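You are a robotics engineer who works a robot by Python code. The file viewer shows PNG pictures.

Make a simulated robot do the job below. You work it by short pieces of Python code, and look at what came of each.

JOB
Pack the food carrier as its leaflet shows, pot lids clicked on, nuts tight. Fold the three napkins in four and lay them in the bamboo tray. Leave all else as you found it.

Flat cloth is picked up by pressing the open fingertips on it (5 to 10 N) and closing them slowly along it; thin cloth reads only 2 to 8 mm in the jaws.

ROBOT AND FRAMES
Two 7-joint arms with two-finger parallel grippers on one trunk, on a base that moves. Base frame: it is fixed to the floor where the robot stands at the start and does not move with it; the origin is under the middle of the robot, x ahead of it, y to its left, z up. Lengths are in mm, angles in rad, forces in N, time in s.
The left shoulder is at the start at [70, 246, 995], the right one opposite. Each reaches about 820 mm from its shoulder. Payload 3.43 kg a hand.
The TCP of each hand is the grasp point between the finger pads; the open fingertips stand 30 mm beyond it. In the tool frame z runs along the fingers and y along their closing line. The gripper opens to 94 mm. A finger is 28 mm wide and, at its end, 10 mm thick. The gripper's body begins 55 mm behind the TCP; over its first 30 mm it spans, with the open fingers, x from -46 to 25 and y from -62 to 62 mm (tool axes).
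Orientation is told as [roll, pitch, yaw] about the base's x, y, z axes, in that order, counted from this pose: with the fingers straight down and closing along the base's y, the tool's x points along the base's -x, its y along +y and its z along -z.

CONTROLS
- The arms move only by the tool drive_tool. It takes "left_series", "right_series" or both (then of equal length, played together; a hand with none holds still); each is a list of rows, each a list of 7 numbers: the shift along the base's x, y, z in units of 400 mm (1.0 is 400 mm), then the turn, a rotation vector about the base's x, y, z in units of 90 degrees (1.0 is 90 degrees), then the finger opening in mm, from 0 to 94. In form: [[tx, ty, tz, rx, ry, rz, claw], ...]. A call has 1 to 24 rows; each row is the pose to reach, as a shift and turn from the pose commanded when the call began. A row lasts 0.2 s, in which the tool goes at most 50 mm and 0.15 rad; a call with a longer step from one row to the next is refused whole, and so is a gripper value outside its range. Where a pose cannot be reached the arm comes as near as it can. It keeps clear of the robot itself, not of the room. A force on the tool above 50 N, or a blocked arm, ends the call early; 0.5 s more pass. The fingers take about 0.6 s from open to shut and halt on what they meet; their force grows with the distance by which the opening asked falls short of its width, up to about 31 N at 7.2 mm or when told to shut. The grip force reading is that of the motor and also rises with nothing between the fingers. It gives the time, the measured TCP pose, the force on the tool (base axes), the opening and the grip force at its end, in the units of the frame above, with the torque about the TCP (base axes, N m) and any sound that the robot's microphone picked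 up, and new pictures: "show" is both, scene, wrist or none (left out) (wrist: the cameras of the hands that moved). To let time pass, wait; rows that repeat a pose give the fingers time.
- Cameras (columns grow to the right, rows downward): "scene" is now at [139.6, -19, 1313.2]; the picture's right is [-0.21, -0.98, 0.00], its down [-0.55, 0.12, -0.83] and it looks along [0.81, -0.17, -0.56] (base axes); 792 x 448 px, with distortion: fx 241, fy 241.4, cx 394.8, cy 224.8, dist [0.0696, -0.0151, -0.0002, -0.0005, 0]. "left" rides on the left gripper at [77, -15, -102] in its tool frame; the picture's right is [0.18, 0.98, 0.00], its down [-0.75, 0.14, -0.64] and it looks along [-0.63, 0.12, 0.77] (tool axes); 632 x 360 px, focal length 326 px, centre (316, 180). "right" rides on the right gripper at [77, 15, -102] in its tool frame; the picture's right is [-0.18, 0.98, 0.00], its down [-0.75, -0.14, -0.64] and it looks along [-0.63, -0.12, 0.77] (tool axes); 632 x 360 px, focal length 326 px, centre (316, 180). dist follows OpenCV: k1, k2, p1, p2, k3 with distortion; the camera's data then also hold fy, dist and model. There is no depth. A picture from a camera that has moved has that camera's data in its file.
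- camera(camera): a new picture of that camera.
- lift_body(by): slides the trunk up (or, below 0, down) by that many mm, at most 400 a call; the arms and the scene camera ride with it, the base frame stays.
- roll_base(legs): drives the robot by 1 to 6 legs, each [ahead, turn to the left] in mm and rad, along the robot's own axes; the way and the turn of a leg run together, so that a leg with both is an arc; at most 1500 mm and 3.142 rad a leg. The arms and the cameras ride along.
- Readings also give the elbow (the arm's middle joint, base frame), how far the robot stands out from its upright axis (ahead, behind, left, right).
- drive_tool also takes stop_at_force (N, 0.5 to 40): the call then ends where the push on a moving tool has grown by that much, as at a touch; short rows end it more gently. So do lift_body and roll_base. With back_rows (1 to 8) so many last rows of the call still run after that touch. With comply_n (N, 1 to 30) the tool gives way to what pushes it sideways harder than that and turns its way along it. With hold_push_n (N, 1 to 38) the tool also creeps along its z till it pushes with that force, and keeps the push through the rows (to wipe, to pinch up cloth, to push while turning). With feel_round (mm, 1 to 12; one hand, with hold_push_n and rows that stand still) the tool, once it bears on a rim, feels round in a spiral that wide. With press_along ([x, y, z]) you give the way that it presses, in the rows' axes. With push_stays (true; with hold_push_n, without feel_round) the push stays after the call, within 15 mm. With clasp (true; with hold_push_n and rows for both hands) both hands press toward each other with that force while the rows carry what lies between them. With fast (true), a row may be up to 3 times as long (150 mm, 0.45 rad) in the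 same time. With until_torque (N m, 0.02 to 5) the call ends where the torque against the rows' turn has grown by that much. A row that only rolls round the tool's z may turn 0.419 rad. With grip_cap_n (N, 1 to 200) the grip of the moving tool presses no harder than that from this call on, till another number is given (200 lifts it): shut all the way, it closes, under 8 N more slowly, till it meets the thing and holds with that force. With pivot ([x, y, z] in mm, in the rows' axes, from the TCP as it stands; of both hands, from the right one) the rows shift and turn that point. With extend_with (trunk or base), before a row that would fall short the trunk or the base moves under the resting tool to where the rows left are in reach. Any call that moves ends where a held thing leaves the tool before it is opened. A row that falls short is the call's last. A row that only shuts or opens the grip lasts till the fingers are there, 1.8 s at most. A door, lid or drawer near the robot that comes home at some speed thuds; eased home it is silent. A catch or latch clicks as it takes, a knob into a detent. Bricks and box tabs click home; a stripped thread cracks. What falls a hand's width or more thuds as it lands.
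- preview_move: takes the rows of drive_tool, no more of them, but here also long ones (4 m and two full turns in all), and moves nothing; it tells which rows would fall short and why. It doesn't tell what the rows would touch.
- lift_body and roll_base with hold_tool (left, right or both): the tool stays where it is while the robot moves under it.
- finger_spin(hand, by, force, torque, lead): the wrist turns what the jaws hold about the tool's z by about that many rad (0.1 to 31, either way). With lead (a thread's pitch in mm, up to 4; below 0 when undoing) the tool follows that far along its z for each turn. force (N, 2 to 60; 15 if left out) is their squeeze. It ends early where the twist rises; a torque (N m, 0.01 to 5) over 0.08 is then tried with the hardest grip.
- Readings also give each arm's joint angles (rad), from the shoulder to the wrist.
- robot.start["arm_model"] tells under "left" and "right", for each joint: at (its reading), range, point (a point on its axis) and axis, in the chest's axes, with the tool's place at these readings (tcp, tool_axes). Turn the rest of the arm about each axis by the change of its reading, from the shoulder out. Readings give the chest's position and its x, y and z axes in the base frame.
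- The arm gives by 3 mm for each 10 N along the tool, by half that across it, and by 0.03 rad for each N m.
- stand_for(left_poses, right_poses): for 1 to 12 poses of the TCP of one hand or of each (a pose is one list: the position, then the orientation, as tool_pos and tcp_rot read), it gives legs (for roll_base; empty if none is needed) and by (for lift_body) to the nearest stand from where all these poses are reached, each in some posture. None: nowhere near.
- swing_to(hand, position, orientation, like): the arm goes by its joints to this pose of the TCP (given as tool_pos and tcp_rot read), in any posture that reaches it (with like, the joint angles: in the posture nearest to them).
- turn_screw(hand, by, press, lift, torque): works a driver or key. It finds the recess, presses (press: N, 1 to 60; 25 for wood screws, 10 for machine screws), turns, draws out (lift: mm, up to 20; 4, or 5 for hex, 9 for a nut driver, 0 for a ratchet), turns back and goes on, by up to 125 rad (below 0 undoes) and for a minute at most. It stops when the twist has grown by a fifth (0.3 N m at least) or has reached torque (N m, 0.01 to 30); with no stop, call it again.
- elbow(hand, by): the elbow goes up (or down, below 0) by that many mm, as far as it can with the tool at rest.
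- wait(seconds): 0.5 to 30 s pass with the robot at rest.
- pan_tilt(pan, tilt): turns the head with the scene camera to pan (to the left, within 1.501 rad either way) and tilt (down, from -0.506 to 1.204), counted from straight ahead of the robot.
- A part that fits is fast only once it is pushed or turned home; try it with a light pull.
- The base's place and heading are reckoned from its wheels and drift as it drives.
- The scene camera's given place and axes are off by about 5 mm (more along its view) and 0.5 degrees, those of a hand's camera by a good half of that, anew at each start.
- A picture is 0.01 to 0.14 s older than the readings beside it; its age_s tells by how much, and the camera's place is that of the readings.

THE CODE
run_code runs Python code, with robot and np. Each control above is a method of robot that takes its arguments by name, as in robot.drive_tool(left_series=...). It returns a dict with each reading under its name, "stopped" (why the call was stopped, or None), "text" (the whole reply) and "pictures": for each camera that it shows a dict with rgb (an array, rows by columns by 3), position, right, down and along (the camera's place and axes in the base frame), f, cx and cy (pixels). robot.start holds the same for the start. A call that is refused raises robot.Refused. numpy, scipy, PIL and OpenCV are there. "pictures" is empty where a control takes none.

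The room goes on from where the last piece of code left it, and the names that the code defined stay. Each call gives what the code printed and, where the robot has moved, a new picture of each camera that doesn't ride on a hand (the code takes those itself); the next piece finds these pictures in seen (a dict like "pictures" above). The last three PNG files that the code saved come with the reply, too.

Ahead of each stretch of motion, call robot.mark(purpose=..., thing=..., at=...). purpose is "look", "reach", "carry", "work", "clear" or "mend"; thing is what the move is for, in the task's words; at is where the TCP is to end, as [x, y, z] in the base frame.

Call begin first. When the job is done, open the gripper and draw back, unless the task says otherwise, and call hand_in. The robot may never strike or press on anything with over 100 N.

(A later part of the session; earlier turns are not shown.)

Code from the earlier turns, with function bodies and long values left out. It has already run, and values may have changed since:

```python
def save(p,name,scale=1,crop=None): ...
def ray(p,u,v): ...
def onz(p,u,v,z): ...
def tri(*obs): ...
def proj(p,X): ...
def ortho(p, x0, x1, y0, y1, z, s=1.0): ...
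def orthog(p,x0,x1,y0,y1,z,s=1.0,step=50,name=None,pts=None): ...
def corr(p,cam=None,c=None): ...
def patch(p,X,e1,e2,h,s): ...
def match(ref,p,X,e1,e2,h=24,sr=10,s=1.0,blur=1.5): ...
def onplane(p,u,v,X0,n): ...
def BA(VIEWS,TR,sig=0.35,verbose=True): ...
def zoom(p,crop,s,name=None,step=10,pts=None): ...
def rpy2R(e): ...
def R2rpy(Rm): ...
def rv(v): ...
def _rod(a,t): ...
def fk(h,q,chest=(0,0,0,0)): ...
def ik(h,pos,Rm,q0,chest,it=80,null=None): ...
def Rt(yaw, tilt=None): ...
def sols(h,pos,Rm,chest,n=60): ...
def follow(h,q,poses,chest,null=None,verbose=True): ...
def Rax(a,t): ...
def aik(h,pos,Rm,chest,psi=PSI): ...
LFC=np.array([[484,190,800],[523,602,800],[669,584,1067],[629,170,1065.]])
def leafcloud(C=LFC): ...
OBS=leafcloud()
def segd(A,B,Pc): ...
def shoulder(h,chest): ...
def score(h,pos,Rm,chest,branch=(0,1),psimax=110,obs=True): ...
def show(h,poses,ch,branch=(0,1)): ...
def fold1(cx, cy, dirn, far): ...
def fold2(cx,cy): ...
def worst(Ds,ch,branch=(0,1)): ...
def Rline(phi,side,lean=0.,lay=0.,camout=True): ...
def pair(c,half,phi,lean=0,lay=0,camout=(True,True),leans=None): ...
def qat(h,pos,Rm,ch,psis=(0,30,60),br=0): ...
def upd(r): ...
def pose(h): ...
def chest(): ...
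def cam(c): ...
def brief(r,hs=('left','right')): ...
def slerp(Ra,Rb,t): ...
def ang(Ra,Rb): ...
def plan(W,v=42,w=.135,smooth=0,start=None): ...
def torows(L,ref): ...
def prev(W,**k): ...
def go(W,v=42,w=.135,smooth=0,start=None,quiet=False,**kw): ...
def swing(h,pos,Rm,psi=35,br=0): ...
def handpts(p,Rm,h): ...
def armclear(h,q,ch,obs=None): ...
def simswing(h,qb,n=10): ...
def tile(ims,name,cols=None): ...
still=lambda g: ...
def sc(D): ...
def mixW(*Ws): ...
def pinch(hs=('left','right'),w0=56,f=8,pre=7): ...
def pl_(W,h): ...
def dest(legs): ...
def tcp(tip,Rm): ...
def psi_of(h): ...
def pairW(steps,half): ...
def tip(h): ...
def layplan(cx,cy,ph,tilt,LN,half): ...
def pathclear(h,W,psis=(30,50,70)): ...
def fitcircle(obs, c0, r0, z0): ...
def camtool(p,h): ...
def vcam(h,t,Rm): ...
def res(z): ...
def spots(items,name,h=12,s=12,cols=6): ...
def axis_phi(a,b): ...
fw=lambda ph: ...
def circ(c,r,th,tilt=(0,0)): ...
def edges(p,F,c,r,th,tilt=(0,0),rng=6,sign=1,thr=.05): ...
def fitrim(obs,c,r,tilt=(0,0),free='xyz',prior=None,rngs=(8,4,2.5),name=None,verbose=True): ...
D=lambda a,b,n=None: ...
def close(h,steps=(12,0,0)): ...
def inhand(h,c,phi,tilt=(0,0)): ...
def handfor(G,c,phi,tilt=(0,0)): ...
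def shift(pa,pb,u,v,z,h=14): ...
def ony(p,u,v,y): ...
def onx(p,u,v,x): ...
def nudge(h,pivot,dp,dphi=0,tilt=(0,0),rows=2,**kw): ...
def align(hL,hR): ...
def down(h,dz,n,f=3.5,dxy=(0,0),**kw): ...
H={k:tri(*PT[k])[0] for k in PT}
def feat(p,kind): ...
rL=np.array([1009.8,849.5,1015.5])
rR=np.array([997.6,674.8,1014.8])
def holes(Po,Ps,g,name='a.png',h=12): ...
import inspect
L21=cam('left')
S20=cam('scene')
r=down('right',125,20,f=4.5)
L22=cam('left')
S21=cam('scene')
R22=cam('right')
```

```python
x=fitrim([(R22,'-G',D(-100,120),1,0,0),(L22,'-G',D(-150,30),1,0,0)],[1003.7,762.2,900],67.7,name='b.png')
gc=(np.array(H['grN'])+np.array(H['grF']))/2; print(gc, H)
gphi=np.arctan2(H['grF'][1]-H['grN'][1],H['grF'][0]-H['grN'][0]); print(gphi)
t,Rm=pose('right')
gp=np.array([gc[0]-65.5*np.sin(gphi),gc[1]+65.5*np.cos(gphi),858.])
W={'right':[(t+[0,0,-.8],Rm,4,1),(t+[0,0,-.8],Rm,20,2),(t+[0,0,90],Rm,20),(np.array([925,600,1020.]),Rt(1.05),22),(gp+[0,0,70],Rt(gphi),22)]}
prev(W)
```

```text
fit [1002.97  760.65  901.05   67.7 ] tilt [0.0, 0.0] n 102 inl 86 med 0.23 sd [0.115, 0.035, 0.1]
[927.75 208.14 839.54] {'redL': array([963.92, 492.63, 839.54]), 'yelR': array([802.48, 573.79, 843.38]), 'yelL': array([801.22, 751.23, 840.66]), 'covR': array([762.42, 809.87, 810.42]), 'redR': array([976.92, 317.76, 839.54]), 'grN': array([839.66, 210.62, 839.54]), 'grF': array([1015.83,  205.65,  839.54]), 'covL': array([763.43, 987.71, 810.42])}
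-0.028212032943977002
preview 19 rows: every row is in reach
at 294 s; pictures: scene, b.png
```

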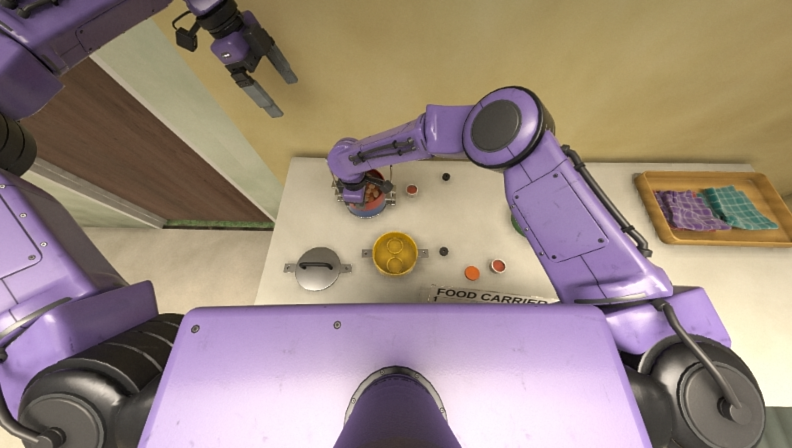

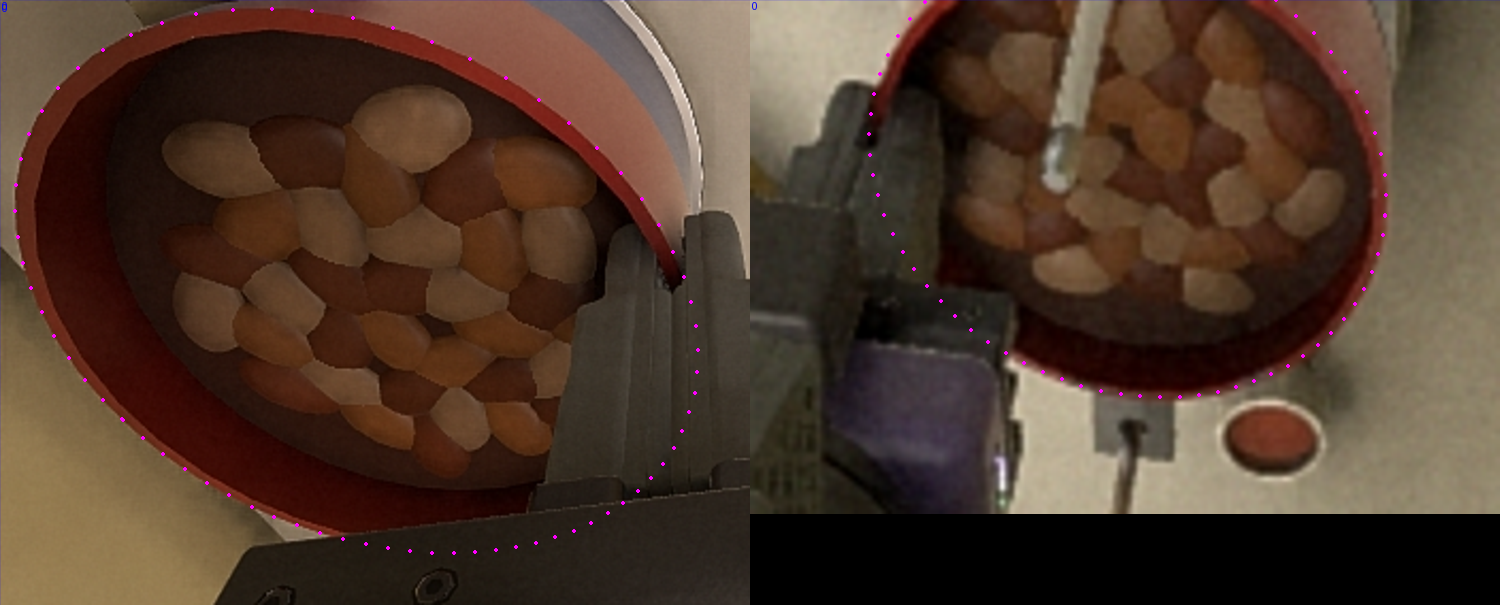

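```python
robot.mark(purpose='clear',thing='red tin',at=[float(t[0]),float(t[1]),float(t[2]+90)])
go({'right':[(t+[0,0,-.8],Rm,4,1),(t+[0,0,-.8],Rm,20,2),(t+[0,0,25],Rm,20,1),(t+[0,0,65],Rm,20,1)]},quiet=True)
robot.mark(purpose='reach',thing='green tin',at=gp.tolist())
go({'right':[(t+[0,0,100],Rm,20),(np.array([925,600,1020.]),Rt(1.05),22),(gp+[0,0,70],Rt(gphi),22)]},smooth=1)
R23=cam('right'); S22=cam('scene'); L23=cam('left'); save(R23,'a.png'); save(L23,'b.png')
```

```text
t 298.6 stopped: None
  right [929.6, 272.8, 927.8] [0.002, 0.004, -0.031] F [-0.1, -0.1, 0.1] T [0.01, -0.02, 0.01] w 22.6 g 0.0 
     q [2.32, 0.696, 0.01, 1.824, -0.763, -0.679, 0.522] E [734.0, 233.0, 1388.0]
  > right joints allow a turn about the tool's z of: [3.84, -3.84]
at 299 s; pictures: scene, a.png, b.png
```

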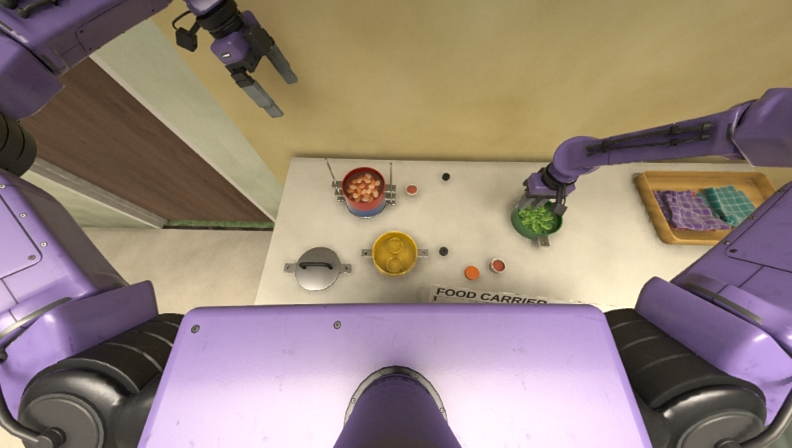

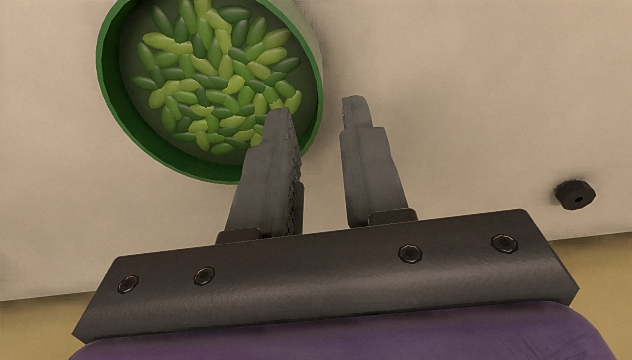

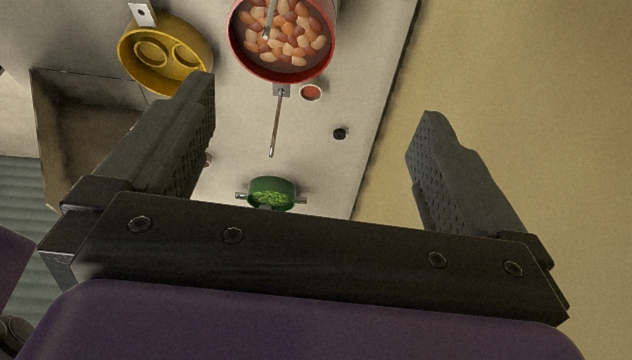

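```python
print(proj(R23,np.array([H['grN'],H['grF']])), proj(L23,np.array([H['grN'],H['grF']])))
x=fitrim([(R23,'green',D(-130,20),-1,0,0),(S22,'green',D(100,200),-1,0,0)],[927.7,208.1,846],67.7,name='b.png')
zoom(R23,(80,0,360,240),4,'a.png',20)
zoom(L23,(220,160,320,230),10,'c.png',10)
```

```text
[[144.97 -77.37]
 [256.68 197.83]] [[238.99 197.34]
 [301.88 202.23]]
fit [932.4  203.45 832.99  67.7 ] tilt [0.0, 0.0] n 29 inl 26 med 0.13 sd [0.682, 1.374, 1.704]
at 299 s; pictures: b.png, a.png, c.png
```

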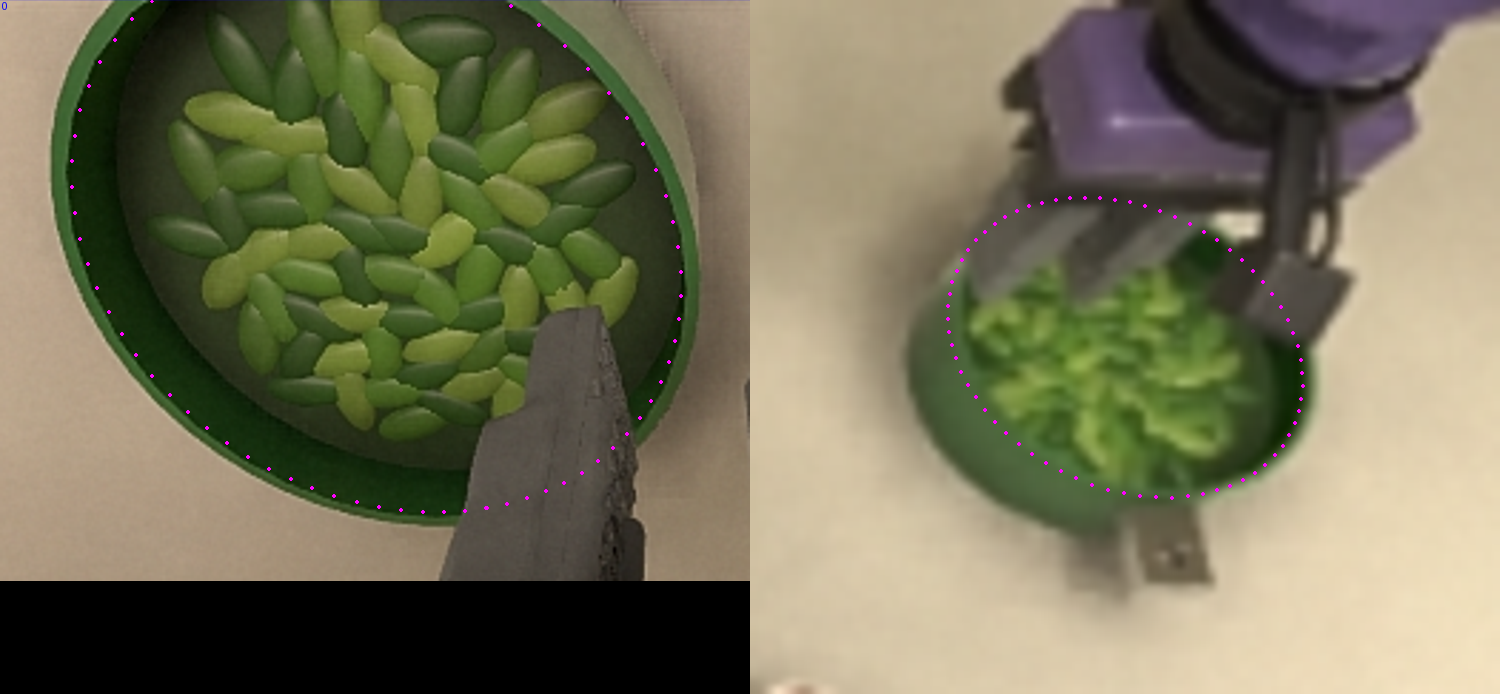

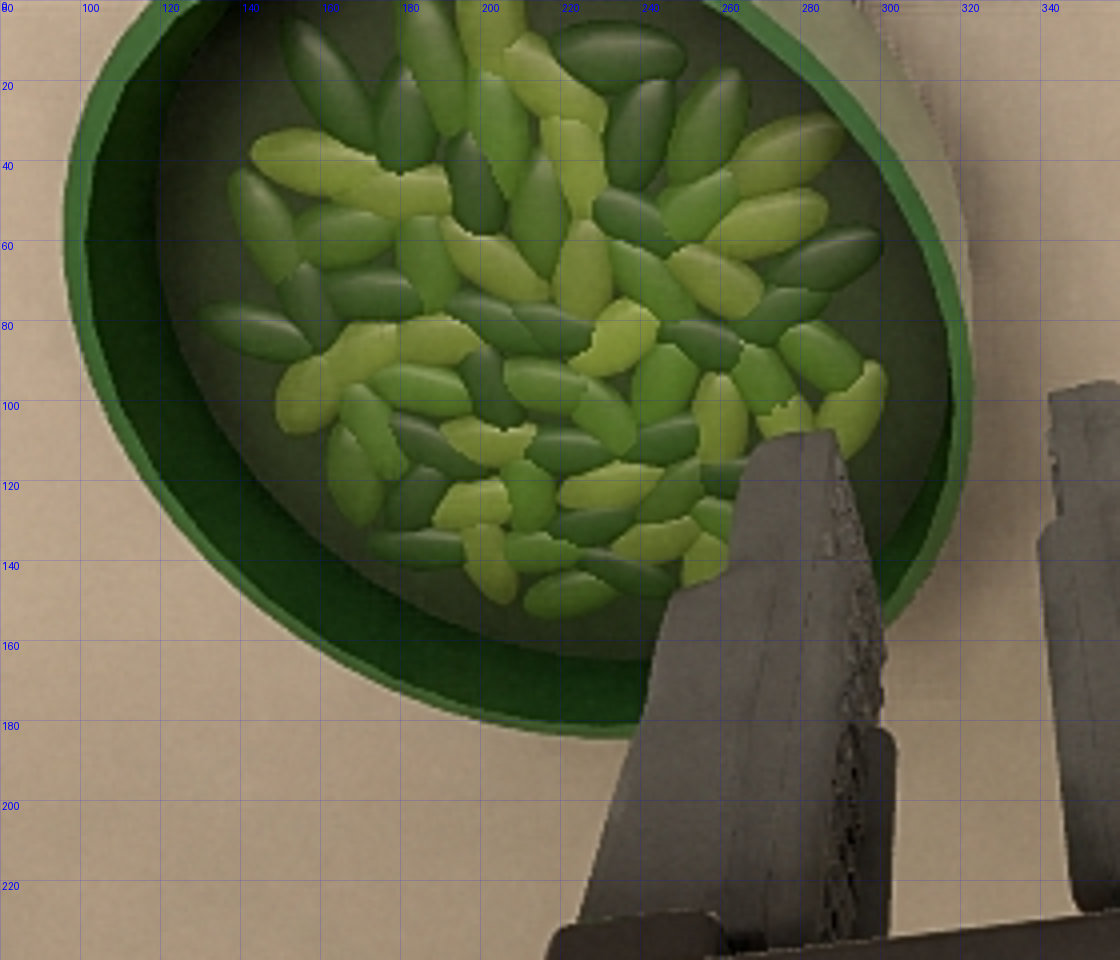

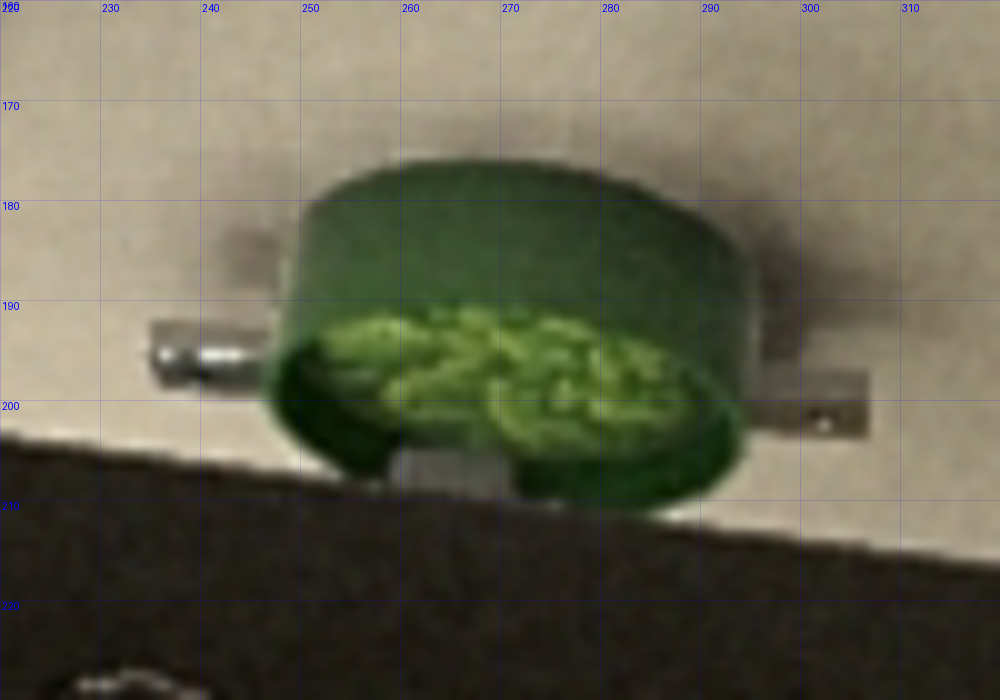

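```python
x=fitrim([(R23,'-R',np.r_[D(-130,-10),D(35,85)],1,0,0),(S22,'-R',D(-110,-70),1,0,0)],[927.7,208.1,846],67.7,name='b.png')
x2=fitrim([(R23,'-R',np.r_[D(-130,-10),D(35,85)],1,0,0)],[927.7,208.1,846.5],67.7,free='xy')
```

```text
fit [928.23 208.48 845.19  67.7 ] tilt [0.0, 0.0] n 64 inl 62 med 0.09 sd [0.134, 0.104, 0.141]
fit [927.32 209.45 846.5   67.7 ] tilt [0.0, 0.0] n 57 inl 45 med 0.15 sd [0.106, 0.07]
at 299 s; pictures: b.png
```

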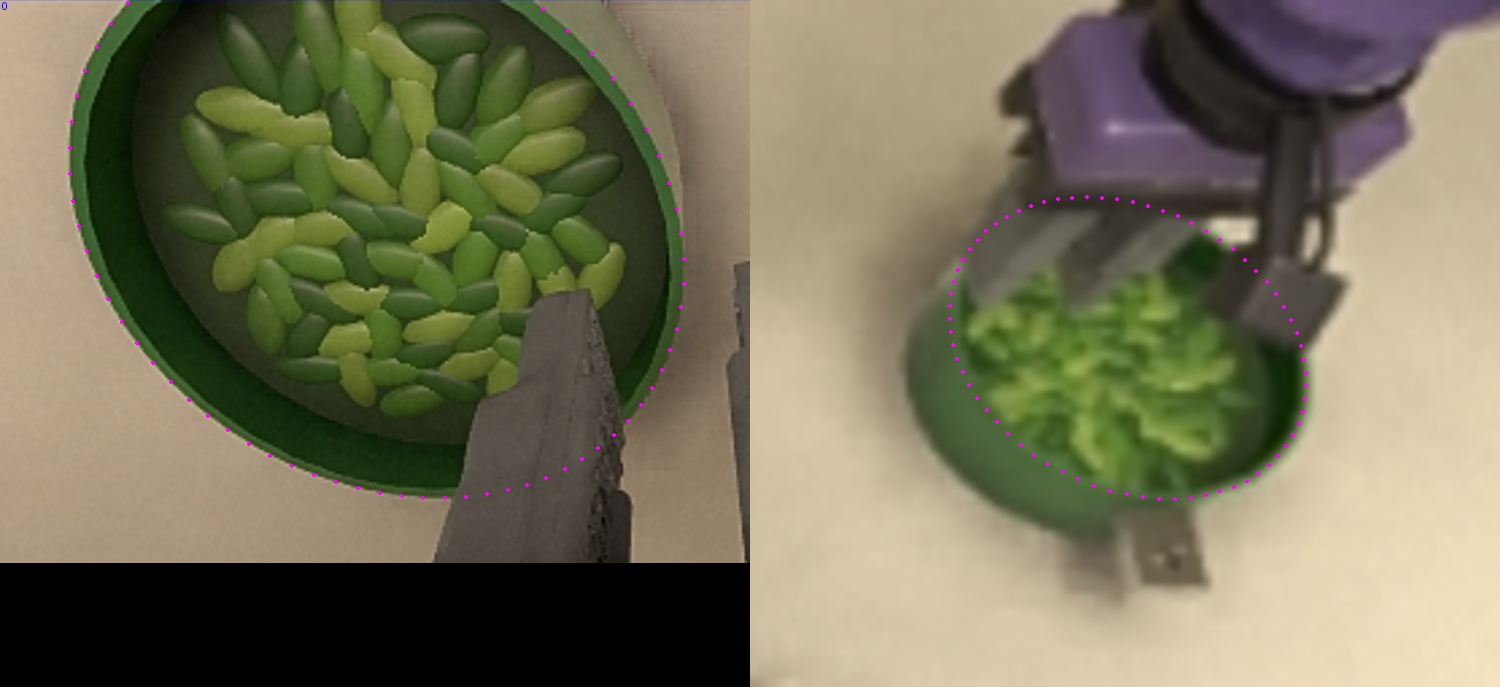

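```python
gc=np.array([928.1,208.6,845.3])
gp=np.array([gc[0]-65.7*np.sin(gphi),gc[1]+65.7*np.cos(gphi),859.5])
go({'right':[(gp+[0,0,28],Rt(gphi),16,2),(gp,Rt(gphi),16,3)]})
close('right',(10,0,0))
R24=cam('right'); save(R24,'a.png')
x=fitrim([(R24,'-R',np.r_[D(-150,-20)],1,0,0)],gc,67.7,free='xyz',prior={'z':(845.3,.5)})
```

```text
t 300.1 stopped: None
  right [930.4, 274.3, 859.3] [-0.002, -0.002, -0.023] F [0.0, 0.0, 0.4] T [0.0, -0.01, 0.01] w 15.8 g 0.0 
     q [2.068, 0.656, 0.073, 1.707, -0.81, -0.525, 0.494] E [768.0, 244.0, 1342.0]
  > right joints allow a turn about the tool's z of: [3.84, -3.84]
t 301.0 stopped: None
  right [929.5, 274.5, 859.0] [0.0, 0.0, -0.023] F [0.2, 0.6, 0.4] T [0.05, 0.15, 0.0] w 4.0 g 31.0 
     q [2.066, 0.658, 0.075, 1.707, -0.81, -0.525, 0.492] E [768.0, 243.0, 1342.0]
  > right joints allow a turn about the tool's z of: [3.84, -3.84]
fit [928.58 211.06 845.07  67.7 ] tilt [0.0, 0.0] n 39 inl 39 med 0.09 sd [0.184, 0.468, 0.357]
at 301 s; pictures: scene, a.png
```

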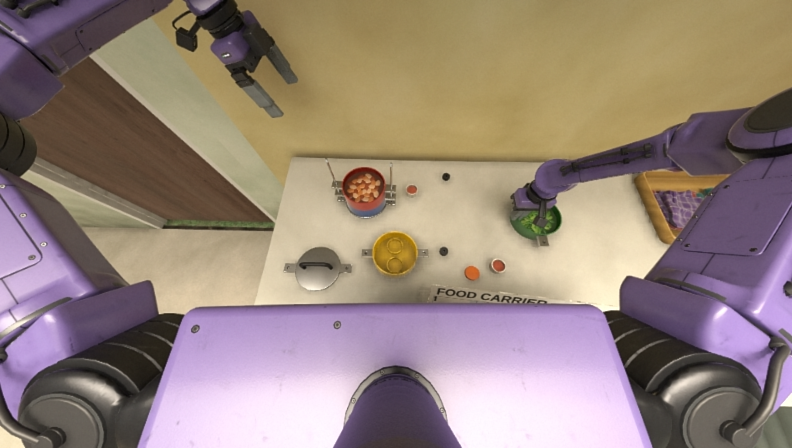

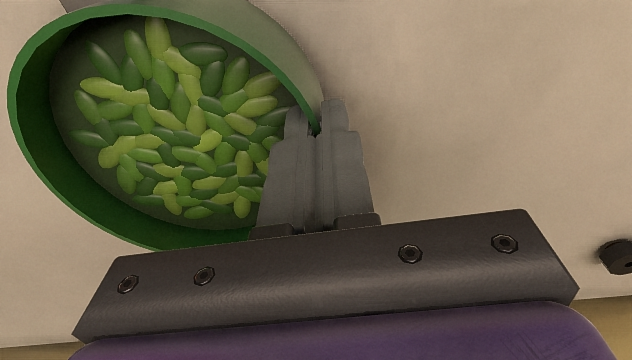

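```python
t,Rm=pose('right')
pT=np.array([939.0,766.0,1053.]); yT=1.504
W={'right':[(t+[0,0,40],Rm,0,2),(np.array([925,350,1010.]),Rt(.25),0),(np.array([925,560,1095.]),Rt(.95),0),(pT+[0,-40,42],Rt(1.42),0),(pT+[0,0,34],Rt(yT),0,2),(pT+[0,0,12],Rt(yT),0,1),(pT,Rt(yT),0,1)]}
if prev(W):
    robot.mark(purpose='carry',thing='green tin onto the frame rods',at=[939.,766.,961.])
    go(W,v=38,w=.11)
    L25=cam('left'); S23=cam('scene'); holes(L25,S23,17.5)
```

```text
preview 20 rows: every row is in reach
t 306.0 stopped: None
  right [939.4, 766.5, 1052.9] [0.005, -0.002, 1.501] F [0.0, -0.5, -2.1] T [0.07, 0.19, 0.01] w 4.0 g 30.8 
     q [2.087, -0.175, 0.937, 1.354, -0.463, -1.279, 0.026] E [802.0, 493.0, 1381.0]
  > right joints allow a turn about the tool's z of: [1.047, -3.491]
[('oL', np.float64(261.6), np.float64(50.4)), ('oR', np.float64(268.9), np.float64(167.6)), ('sL', np.float64(324.3), np.float64(153.9)), ('sR', np.float64(391.2), np.float64(158.6))]
at 306 s; pictures: scene, a.png
```

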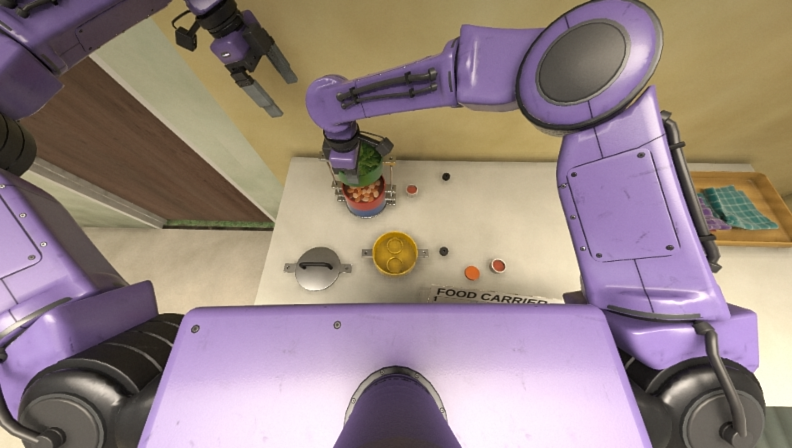

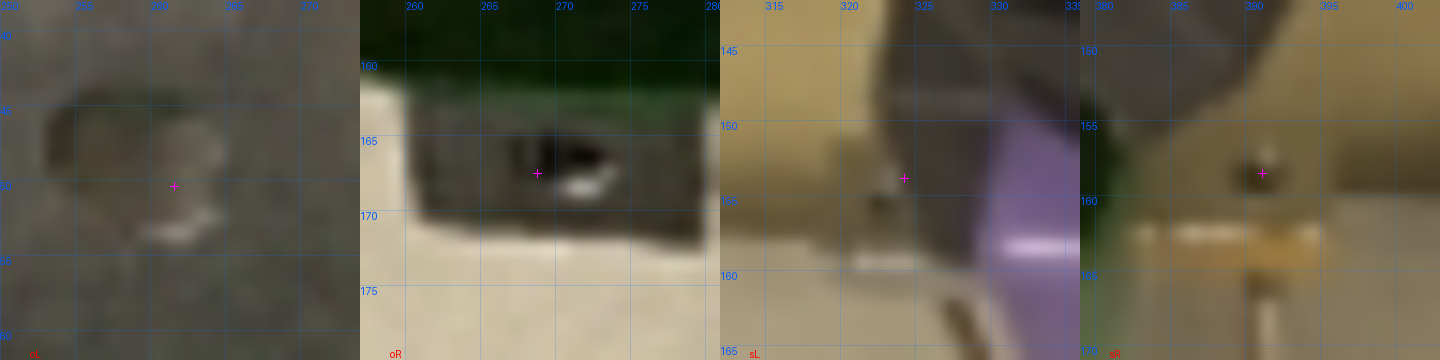

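```python
hL=tri((L25,259.0,48.9),(S23,322.7,154.4)); hR=tri((L25,270.5,166.8),(S23,390.7,158.6)); print(hL,hR)
c,dp,dphi=align(hL[0],hR[0])
print(onz(L25,259.0,48.9,1032.5)-rL, onz(L25,270.5,166.8,1032)-rR)
```

```text
(array([1007.69,  852.47, 1034.26]), [0.8, 0.8]) (array([ 999.21,  675.77, 1031.08]), [0.6, 0.6])
L [-2.11  2.97 18.76] R [ 1.61  0.97 16.28] dp [  0.25  -1.97 -17.52] dphi -0.0218 span 176.9
[-2.09  0.93 17.  ] [ 2.2   1.56 17.2 ]
at 306 s; pictures: none, as the robot has not moved
```

```python
nudge('right',c,[0.1,-1.6,-2],-0.023)
r=down('right',24,8)
L26=cam('left'); S24=cam('scene'); holes(L26,S24,-9,h=20)
```

```text
t 306.9 stopped: None
  right [939.6, 765.4, 1051.3] [0.0, -0.002, 1.482] F [0.0, -0.3, -2.6] T [0.05, 0.2, 0.02] w 4.0 g 31.5 
     q [2.093, -0.175, 0.93, 1.363, -0.466, -1.265, 0.042] E [801.0, 493.1, 1382.0]
  > right joints allow a turn about the tool's z of: [1.047, -3.491]
t 309.0 stopped: None
  right [939.5, 766.6, 1027.2] [0.0, -0.003, 1.482] F [-0.3, 0.1, -2.1] T [0.0, 0.15, 0.02] w 4.0 g 31.0 
     q [2.053, -0.197, 0.899, 1.353, -0.497, -1.215, 0.03] E [805.0, 499.0, 1371.0]
  > right joints allow a turn about the tool's z of: [1.047, -3.491]
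[('oL', np.float64(266.0), np.float64(30.1)), ('oR', np.float64(271.5), np.float64(150.7)), ('sL', np.float64(326.9), np.float64(160.6)), ('sR', np.float64(391.3), np.float64(165.1))]
at 309 s; pictures: scene, a.png
```

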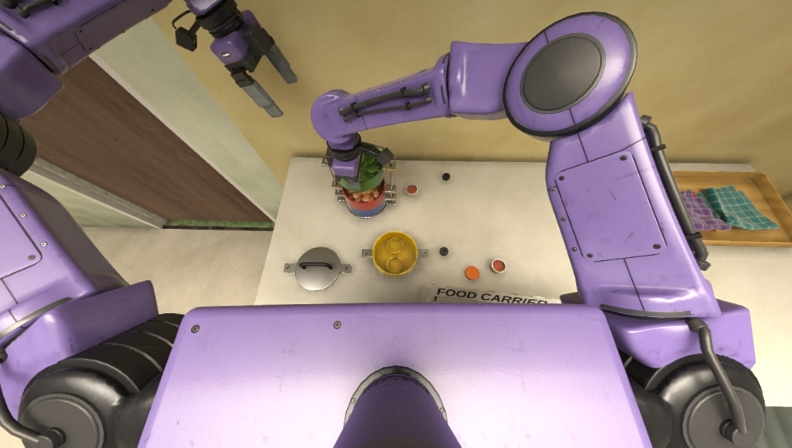

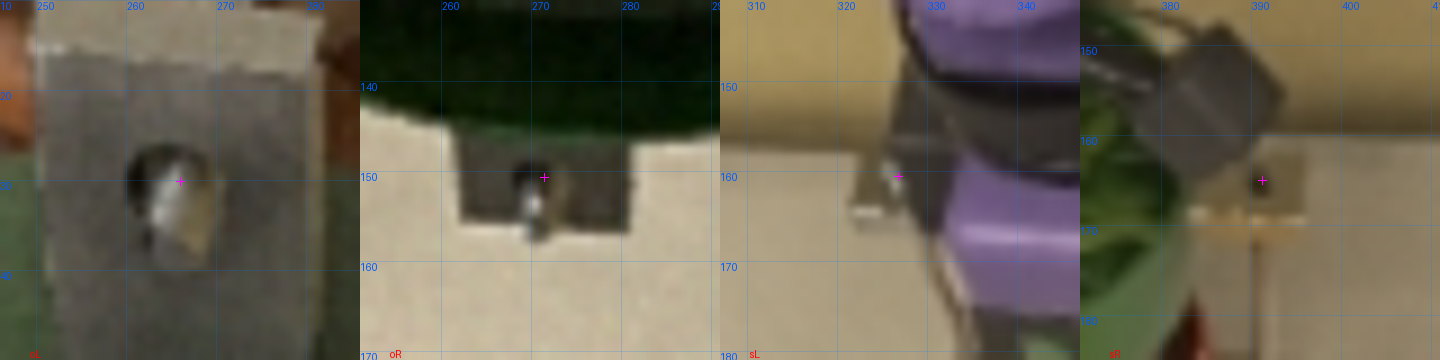

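```python
r=down('right',74,14,f=4.5)
L27=cam('left'); R27=cam('right'); S25=cam('scene')
x=fitrim([(R27,'-R',D(-60,70),1,0,0),(L27,'-R',D(-110,0),1,0,0)],[1003.3,761.5,947],67.7,name='b.png')
```

```text
t 312.7 stopped: stopped in row 14 (right hand): the force on the tool changed by as much as was asked; the commanded pose now lies on the row's line, as far along as the tool got
  right [940.0, 767.0, 960.8] [-0.003, -0.003, 1.482] F [0.4, -0.3, -1.4] T [0.05, 0.06, 0.02] w 4.0 g 31.3 
     q [1.932, -0.265, 0.805, 1.297, -0.574, -1.087, -0.002] E [812.0, 516.0, 1335.0]
  > right joints allow a turn about the tool's z of: [0.698, -3.316]
  > stopped in row 14 (right hand): the force on the tool changed by as much as was asked; the commanded pose now lies on the row's line, as far along as the tool got
fit [1003.38  761.81  947.05   67.7 ] tilt [0.0, 0.0] n 73 inl 70 med 0.24 sd [0.209, 0.093, 0.159]
at 313 s; pictures: scene, b.png
```

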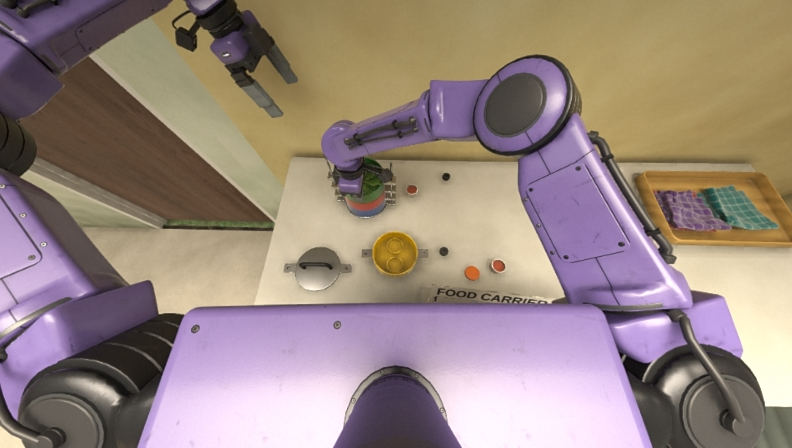

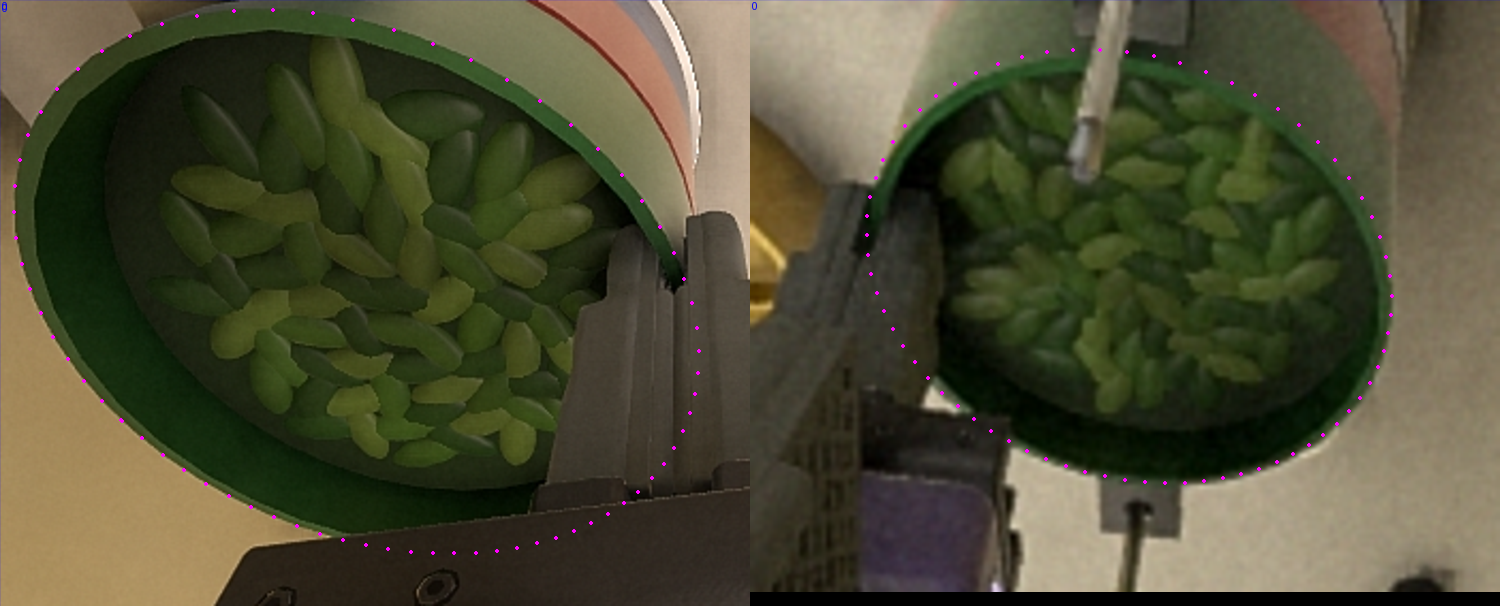

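```python
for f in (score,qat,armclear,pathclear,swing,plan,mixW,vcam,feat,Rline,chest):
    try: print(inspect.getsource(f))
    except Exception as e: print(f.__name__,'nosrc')
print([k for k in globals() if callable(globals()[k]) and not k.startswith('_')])
print(np.shape(OBS))
```

```text
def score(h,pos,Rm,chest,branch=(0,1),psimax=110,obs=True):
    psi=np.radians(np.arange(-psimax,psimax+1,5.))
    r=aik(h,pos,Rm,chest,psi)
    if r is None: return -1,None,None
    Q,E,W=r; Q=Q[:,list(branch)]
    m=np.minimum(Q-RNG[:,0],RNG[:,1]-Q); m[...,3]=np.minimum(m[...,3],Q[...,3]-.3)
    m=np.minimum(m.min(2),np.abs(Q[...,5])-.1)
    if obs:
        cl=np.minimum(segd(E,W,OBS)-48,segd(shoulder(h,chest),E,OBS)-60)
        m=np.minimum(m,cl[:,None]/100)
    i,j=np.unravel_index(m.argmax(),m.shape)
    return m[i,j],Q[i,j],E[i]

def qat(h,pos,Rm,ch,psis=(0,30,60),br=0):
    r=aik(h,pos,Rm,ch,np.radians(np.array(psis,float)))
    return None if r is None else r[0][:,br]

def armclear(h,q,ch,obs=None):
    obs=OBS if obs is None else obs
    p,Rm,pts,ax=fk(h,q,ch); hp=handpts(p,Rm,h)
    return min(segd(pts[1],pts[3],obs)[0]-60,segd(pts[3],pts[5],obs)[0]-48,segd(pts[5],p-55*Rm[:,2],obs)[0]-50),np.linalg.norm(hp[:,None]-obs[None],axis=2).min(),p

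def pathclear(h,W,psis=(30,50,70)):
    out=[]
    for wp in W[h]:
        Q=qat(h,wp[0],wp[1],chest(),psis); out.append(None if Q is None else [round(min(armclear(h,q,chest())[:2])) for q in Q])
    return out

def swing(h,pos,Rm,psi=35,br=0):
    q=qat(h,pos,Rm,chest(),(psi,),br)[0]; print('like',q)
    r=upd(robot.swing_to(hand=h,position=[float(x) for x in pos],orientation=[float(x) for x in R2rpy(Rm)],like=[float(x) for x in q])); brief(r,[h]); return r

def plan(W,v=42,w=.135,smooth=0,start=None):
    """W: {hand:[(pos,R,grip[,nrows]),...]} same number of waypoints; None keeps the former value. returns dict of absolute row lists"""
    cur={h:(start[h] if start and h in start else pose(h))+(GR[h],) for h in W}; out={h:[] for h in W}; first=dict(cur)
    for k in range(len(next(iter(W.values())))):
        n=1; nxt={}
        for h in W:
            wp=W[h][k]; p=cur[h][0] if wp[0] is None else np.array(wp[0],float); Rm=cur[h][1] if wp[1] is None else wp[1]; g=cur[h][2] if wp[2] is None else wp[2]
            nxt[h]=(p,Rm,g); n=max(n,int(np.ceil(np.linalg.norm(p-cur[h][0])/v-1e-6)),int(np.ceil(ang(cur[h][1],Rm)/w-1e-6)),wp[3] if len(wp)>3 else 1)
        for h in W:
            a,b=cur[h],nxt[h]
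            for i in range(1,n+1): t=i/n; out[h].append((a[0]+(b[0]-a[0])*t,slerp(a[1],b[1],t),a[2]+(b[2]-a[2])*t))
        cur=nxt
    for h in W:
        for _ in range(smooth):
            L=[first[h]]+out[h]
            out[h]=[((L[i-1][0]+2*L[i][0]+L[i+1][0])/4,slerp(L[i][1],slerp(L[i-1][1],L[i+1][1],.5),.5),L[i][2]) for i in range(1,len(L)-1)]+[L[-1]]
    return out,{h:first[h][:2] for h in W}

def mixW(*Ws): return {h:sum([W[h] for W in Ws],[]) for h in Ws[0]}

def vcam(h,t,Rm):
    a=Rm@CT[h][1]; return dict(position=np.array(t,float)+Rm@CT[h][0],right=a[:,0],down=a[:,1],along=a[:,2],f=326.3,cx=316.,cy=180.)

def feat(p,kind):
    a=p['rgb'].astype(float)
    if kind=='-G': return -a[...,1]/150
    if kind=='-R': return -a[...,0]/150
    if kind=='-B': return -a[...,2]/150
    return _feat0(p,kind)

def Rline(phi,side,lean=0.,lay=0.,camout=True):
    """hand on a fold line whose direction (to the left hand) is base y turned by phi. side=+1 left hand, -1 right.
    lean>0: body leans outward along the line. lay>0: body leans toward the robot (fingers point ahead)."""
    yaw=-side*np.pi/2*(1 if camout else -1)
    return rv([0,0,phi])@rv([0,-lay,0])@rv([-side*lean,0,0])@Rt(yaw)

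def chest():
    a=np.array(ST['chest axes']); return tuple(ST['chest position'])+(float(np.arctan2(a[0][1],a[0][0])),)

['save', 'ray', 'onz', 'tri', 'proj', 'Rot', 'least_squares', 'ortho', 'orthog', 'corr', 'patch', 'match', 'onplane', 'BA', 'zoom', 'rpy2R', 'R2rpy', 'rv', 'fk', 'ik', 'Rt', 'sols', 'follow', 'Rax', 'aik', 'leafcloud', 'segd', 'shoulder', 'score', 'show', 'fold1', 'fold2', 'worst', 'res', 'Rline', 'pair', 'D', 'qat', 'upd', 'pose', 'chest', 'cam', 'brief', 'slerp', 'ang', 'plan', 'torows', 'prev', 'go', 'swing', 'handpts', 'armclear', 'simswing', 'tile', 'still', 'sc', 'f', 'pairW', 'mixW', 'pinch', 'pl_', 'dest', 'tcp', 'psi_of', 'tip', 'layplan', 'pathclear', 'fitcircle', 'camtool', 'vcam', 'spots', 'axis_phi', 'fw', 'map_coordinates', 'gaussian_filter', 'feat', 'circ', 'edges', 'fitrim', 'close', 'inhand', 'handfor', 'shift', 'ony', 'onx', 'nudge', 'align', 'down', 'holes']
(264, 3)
at 313 s; pictures: none, as the robot has not moved
```

```python
zoom(S25,(340,215,620,320),5,'a.png',20)
zoom(L23,(0,0,260,240),4,'b.png',20)
print(OBS.min(0),OBS.max(0))
```

```text
[484. 170. 800.] [ 669.  602. 1067.]
at 313 s; pictures: a.png, b.png
```

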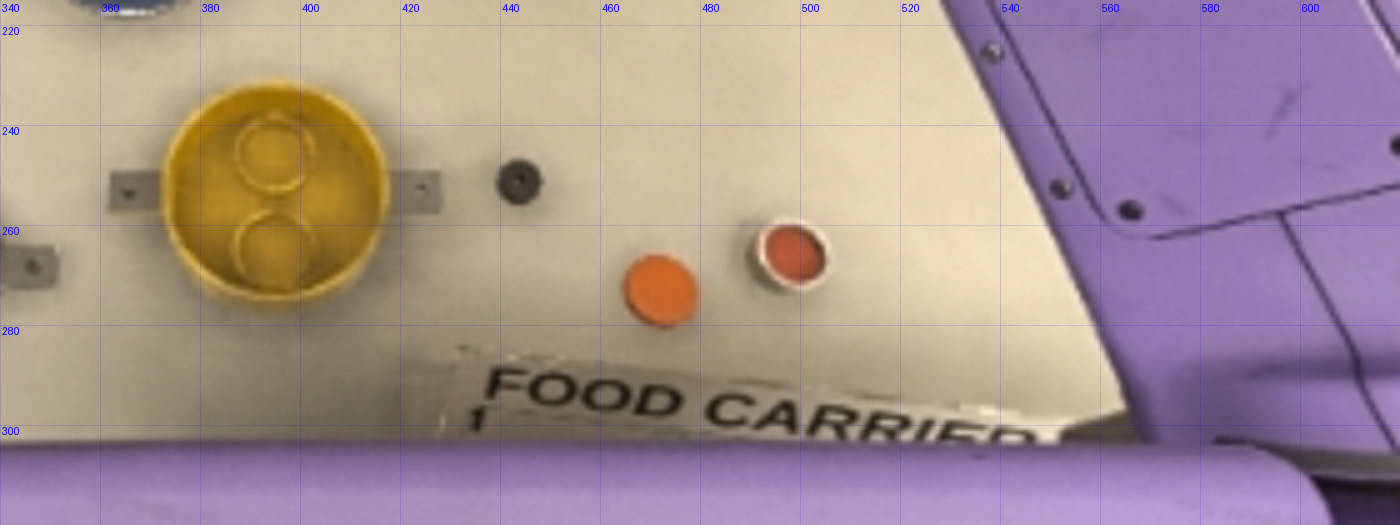

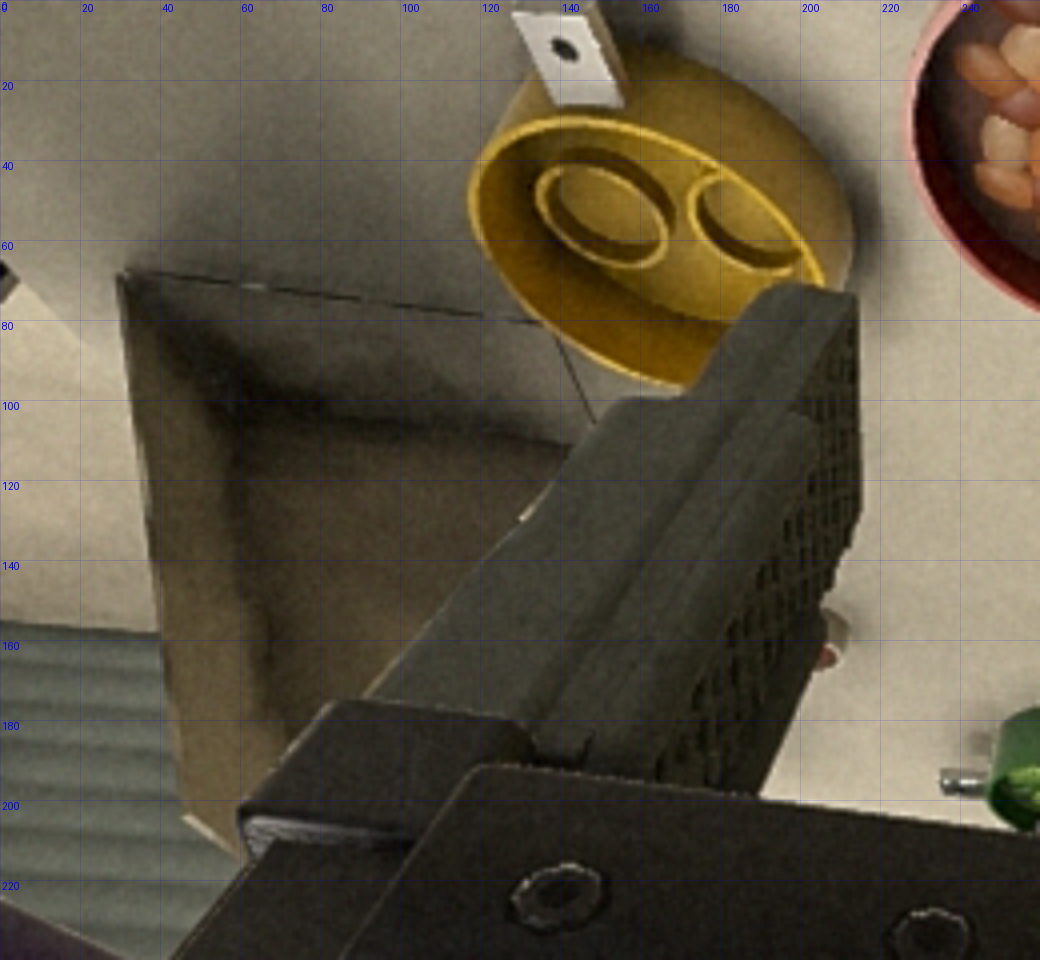

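```python
print(onz(L23,30,68,802),onz(L23,137,81,802),onz(S25,421,289,802))
print(onz(S25,432,284.5,1065),onz(S25,545,298,1065))
LF2=np.array([[509,608,800],[473,190,800],[622,175,1067],[664,597,1067]],float)
print(LFC)
OBS=leafcloud(LF2)
print('psi',psi_of('right'))
yc=np.array([801.9,662.5,845.3]); yphi=axis_phi(H['yelL'],H['yelR']); print(yphi)
yp=np.array([yc[0]-65.7*np.cos(yphi),yc[1]-65.7*np.sin(yphi),859.5])
t,Rm=pose('right')
W={'right':[(t+[0,0,-.5],Rm,18,2),(t+[0,0,45],Rm,18),(np.array([850,725,1000.]),Rt(1.55),18),(yp+[30,15,90],Rt(np.pi/2+yphi),18),(yp+[0,0,50],Rt(np.pi/2+yphi),18),(yp,Rt(np.pi/2+yphi),18)]}
print(pathclear('right',W,(-30,0,15,30,45,60,75)))
prev(W)
```

```text
[517.49 602.23 802.  ] [708.84 586.12 802.  ] [701.99 585.04 802.  ]
[ 668.6   592.13 1065.  ] [ 647.03  384.32 1065.  ]
[[ 484.  190.  800.]
 [ 523.  602.  800.]
 [ 669.  584. 1067.]
 [ 629.  170. 1065.]]
psi 38.0
0.007135285110298257
[[153, 153, 153, 152, 148, 140, 128], [153, 153, 153, 153, 151, 146, 136], [153, 153, 153, 153, 153, 150, 139], [65, 65, 65, 65, 65, 65, 65], [47, 47, 47, 47, 47, 47, 47], [42, 46, 47, 47, 46, 45, 43]]
preview 14 rows: every row is in reach
at 313 s; pictures: scene
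```

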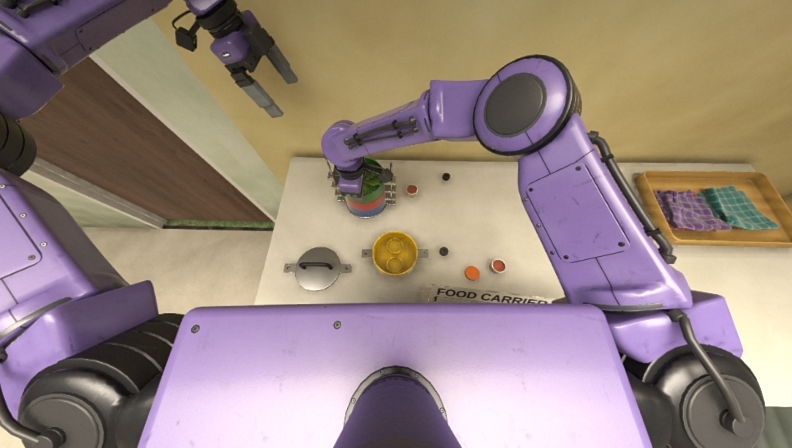

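```python
robot.mark(purpose='clear',thing='green tin',at=[float(t[0]),float(t[1]),float(t[2]+45)])
go({'right':[(t+[0,0,-.5],Rm,4,1),(t+[0,0,-.5],Rm,17,2),(t+[0,0,25],Rm,17,1)]},quiet=True)
robot.mark(purpose='reach',thing='yellow tin',at=yp.tolist())
Ry=Rt(np.pi/2+yphi)
go({'right':[(t+[-5,0,50],Rm,18,1),(np.array([850,725,1000.]),Rt(1.55),18),(yp+[25,12,90],Ry,18),(yp+[0,0,55],Ry,18,2)]},smooth=1)
R28=cam('right'); S26=cam('scene'); L28=cam('left'); save(R28,'a.png')
x=fitrim([(R28,'-B',D(-50,130),1,0,0),(L28,'-B',D(-170,-110),1,0,0),(S25,'-B',D(-180,180),1,0,0)],yc,67.7,name='b.png')
```

```text
t 317.1 stopped: None
  right [737.4, 661.6, 914.7] [0.003, -0.002, 1.571] F [-0.1, -0.4, 0.1] T [0.06, -0.03, 0.01] w 16.9 g 0.2 
     q [2.231, -0.286, 0.74, 2.176, -1.239, -0.489, 0.592] E [777.0, 520.0, 1407.0]
  > right joints allow a turn about the tool's z of: [0.0, -3.665]
fit [800.9  664.49 844.94  67.7 ] tilt [0.0, 0.0] n 184 inl 114 med 0.58 sd [0.153, 0.119, 0.166]
at 317 s; pictures: scene, a.png
```

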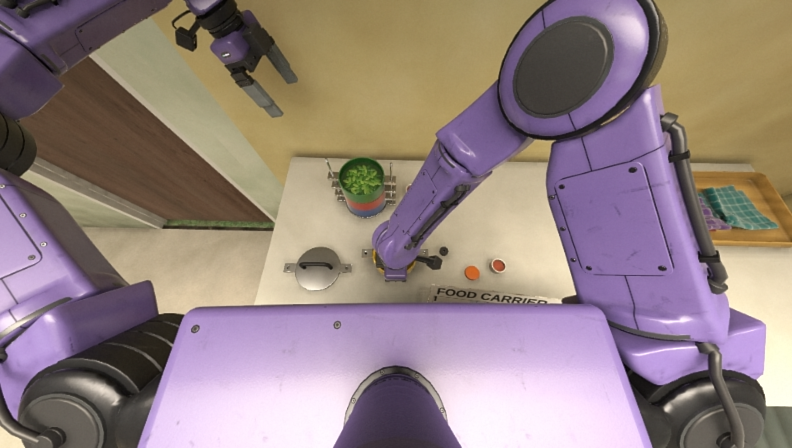

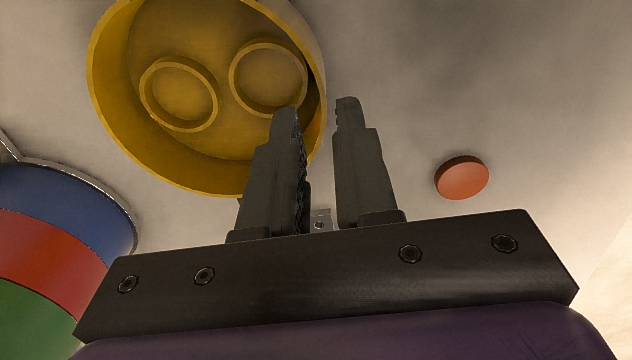

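View b.png

```text
The path b.png is not an absolute path, it should start with `/`. Maybe you meant /b.png?
```

```python
x=fitrim([(R28,'-B',np.r_[D(-40,70),D(135,200)],1,0,0)],yc,67.7,name='b.png')
x=fitrim([(S25,'-B',D(-180,180),1,0,0)],yc,67.7,free='xy',name='c.png')
zoom(R28,(80,0,340,210),4,'a.png',20)
```

```text
fit [803.39 665.77 842.11  67.7 ] tilt [0.0, 0.0] n 57 inl 53 med 0.26 sd [0.075, 0.133, 0.123]
fit [804.4  662.22 845.3   67.7 ] tilt [0.0, 0.0] n 121 inl 49 med 1.16 sd [0.277, 0.497]
at 317 s; pictures: b.png, c.png, a.png
```

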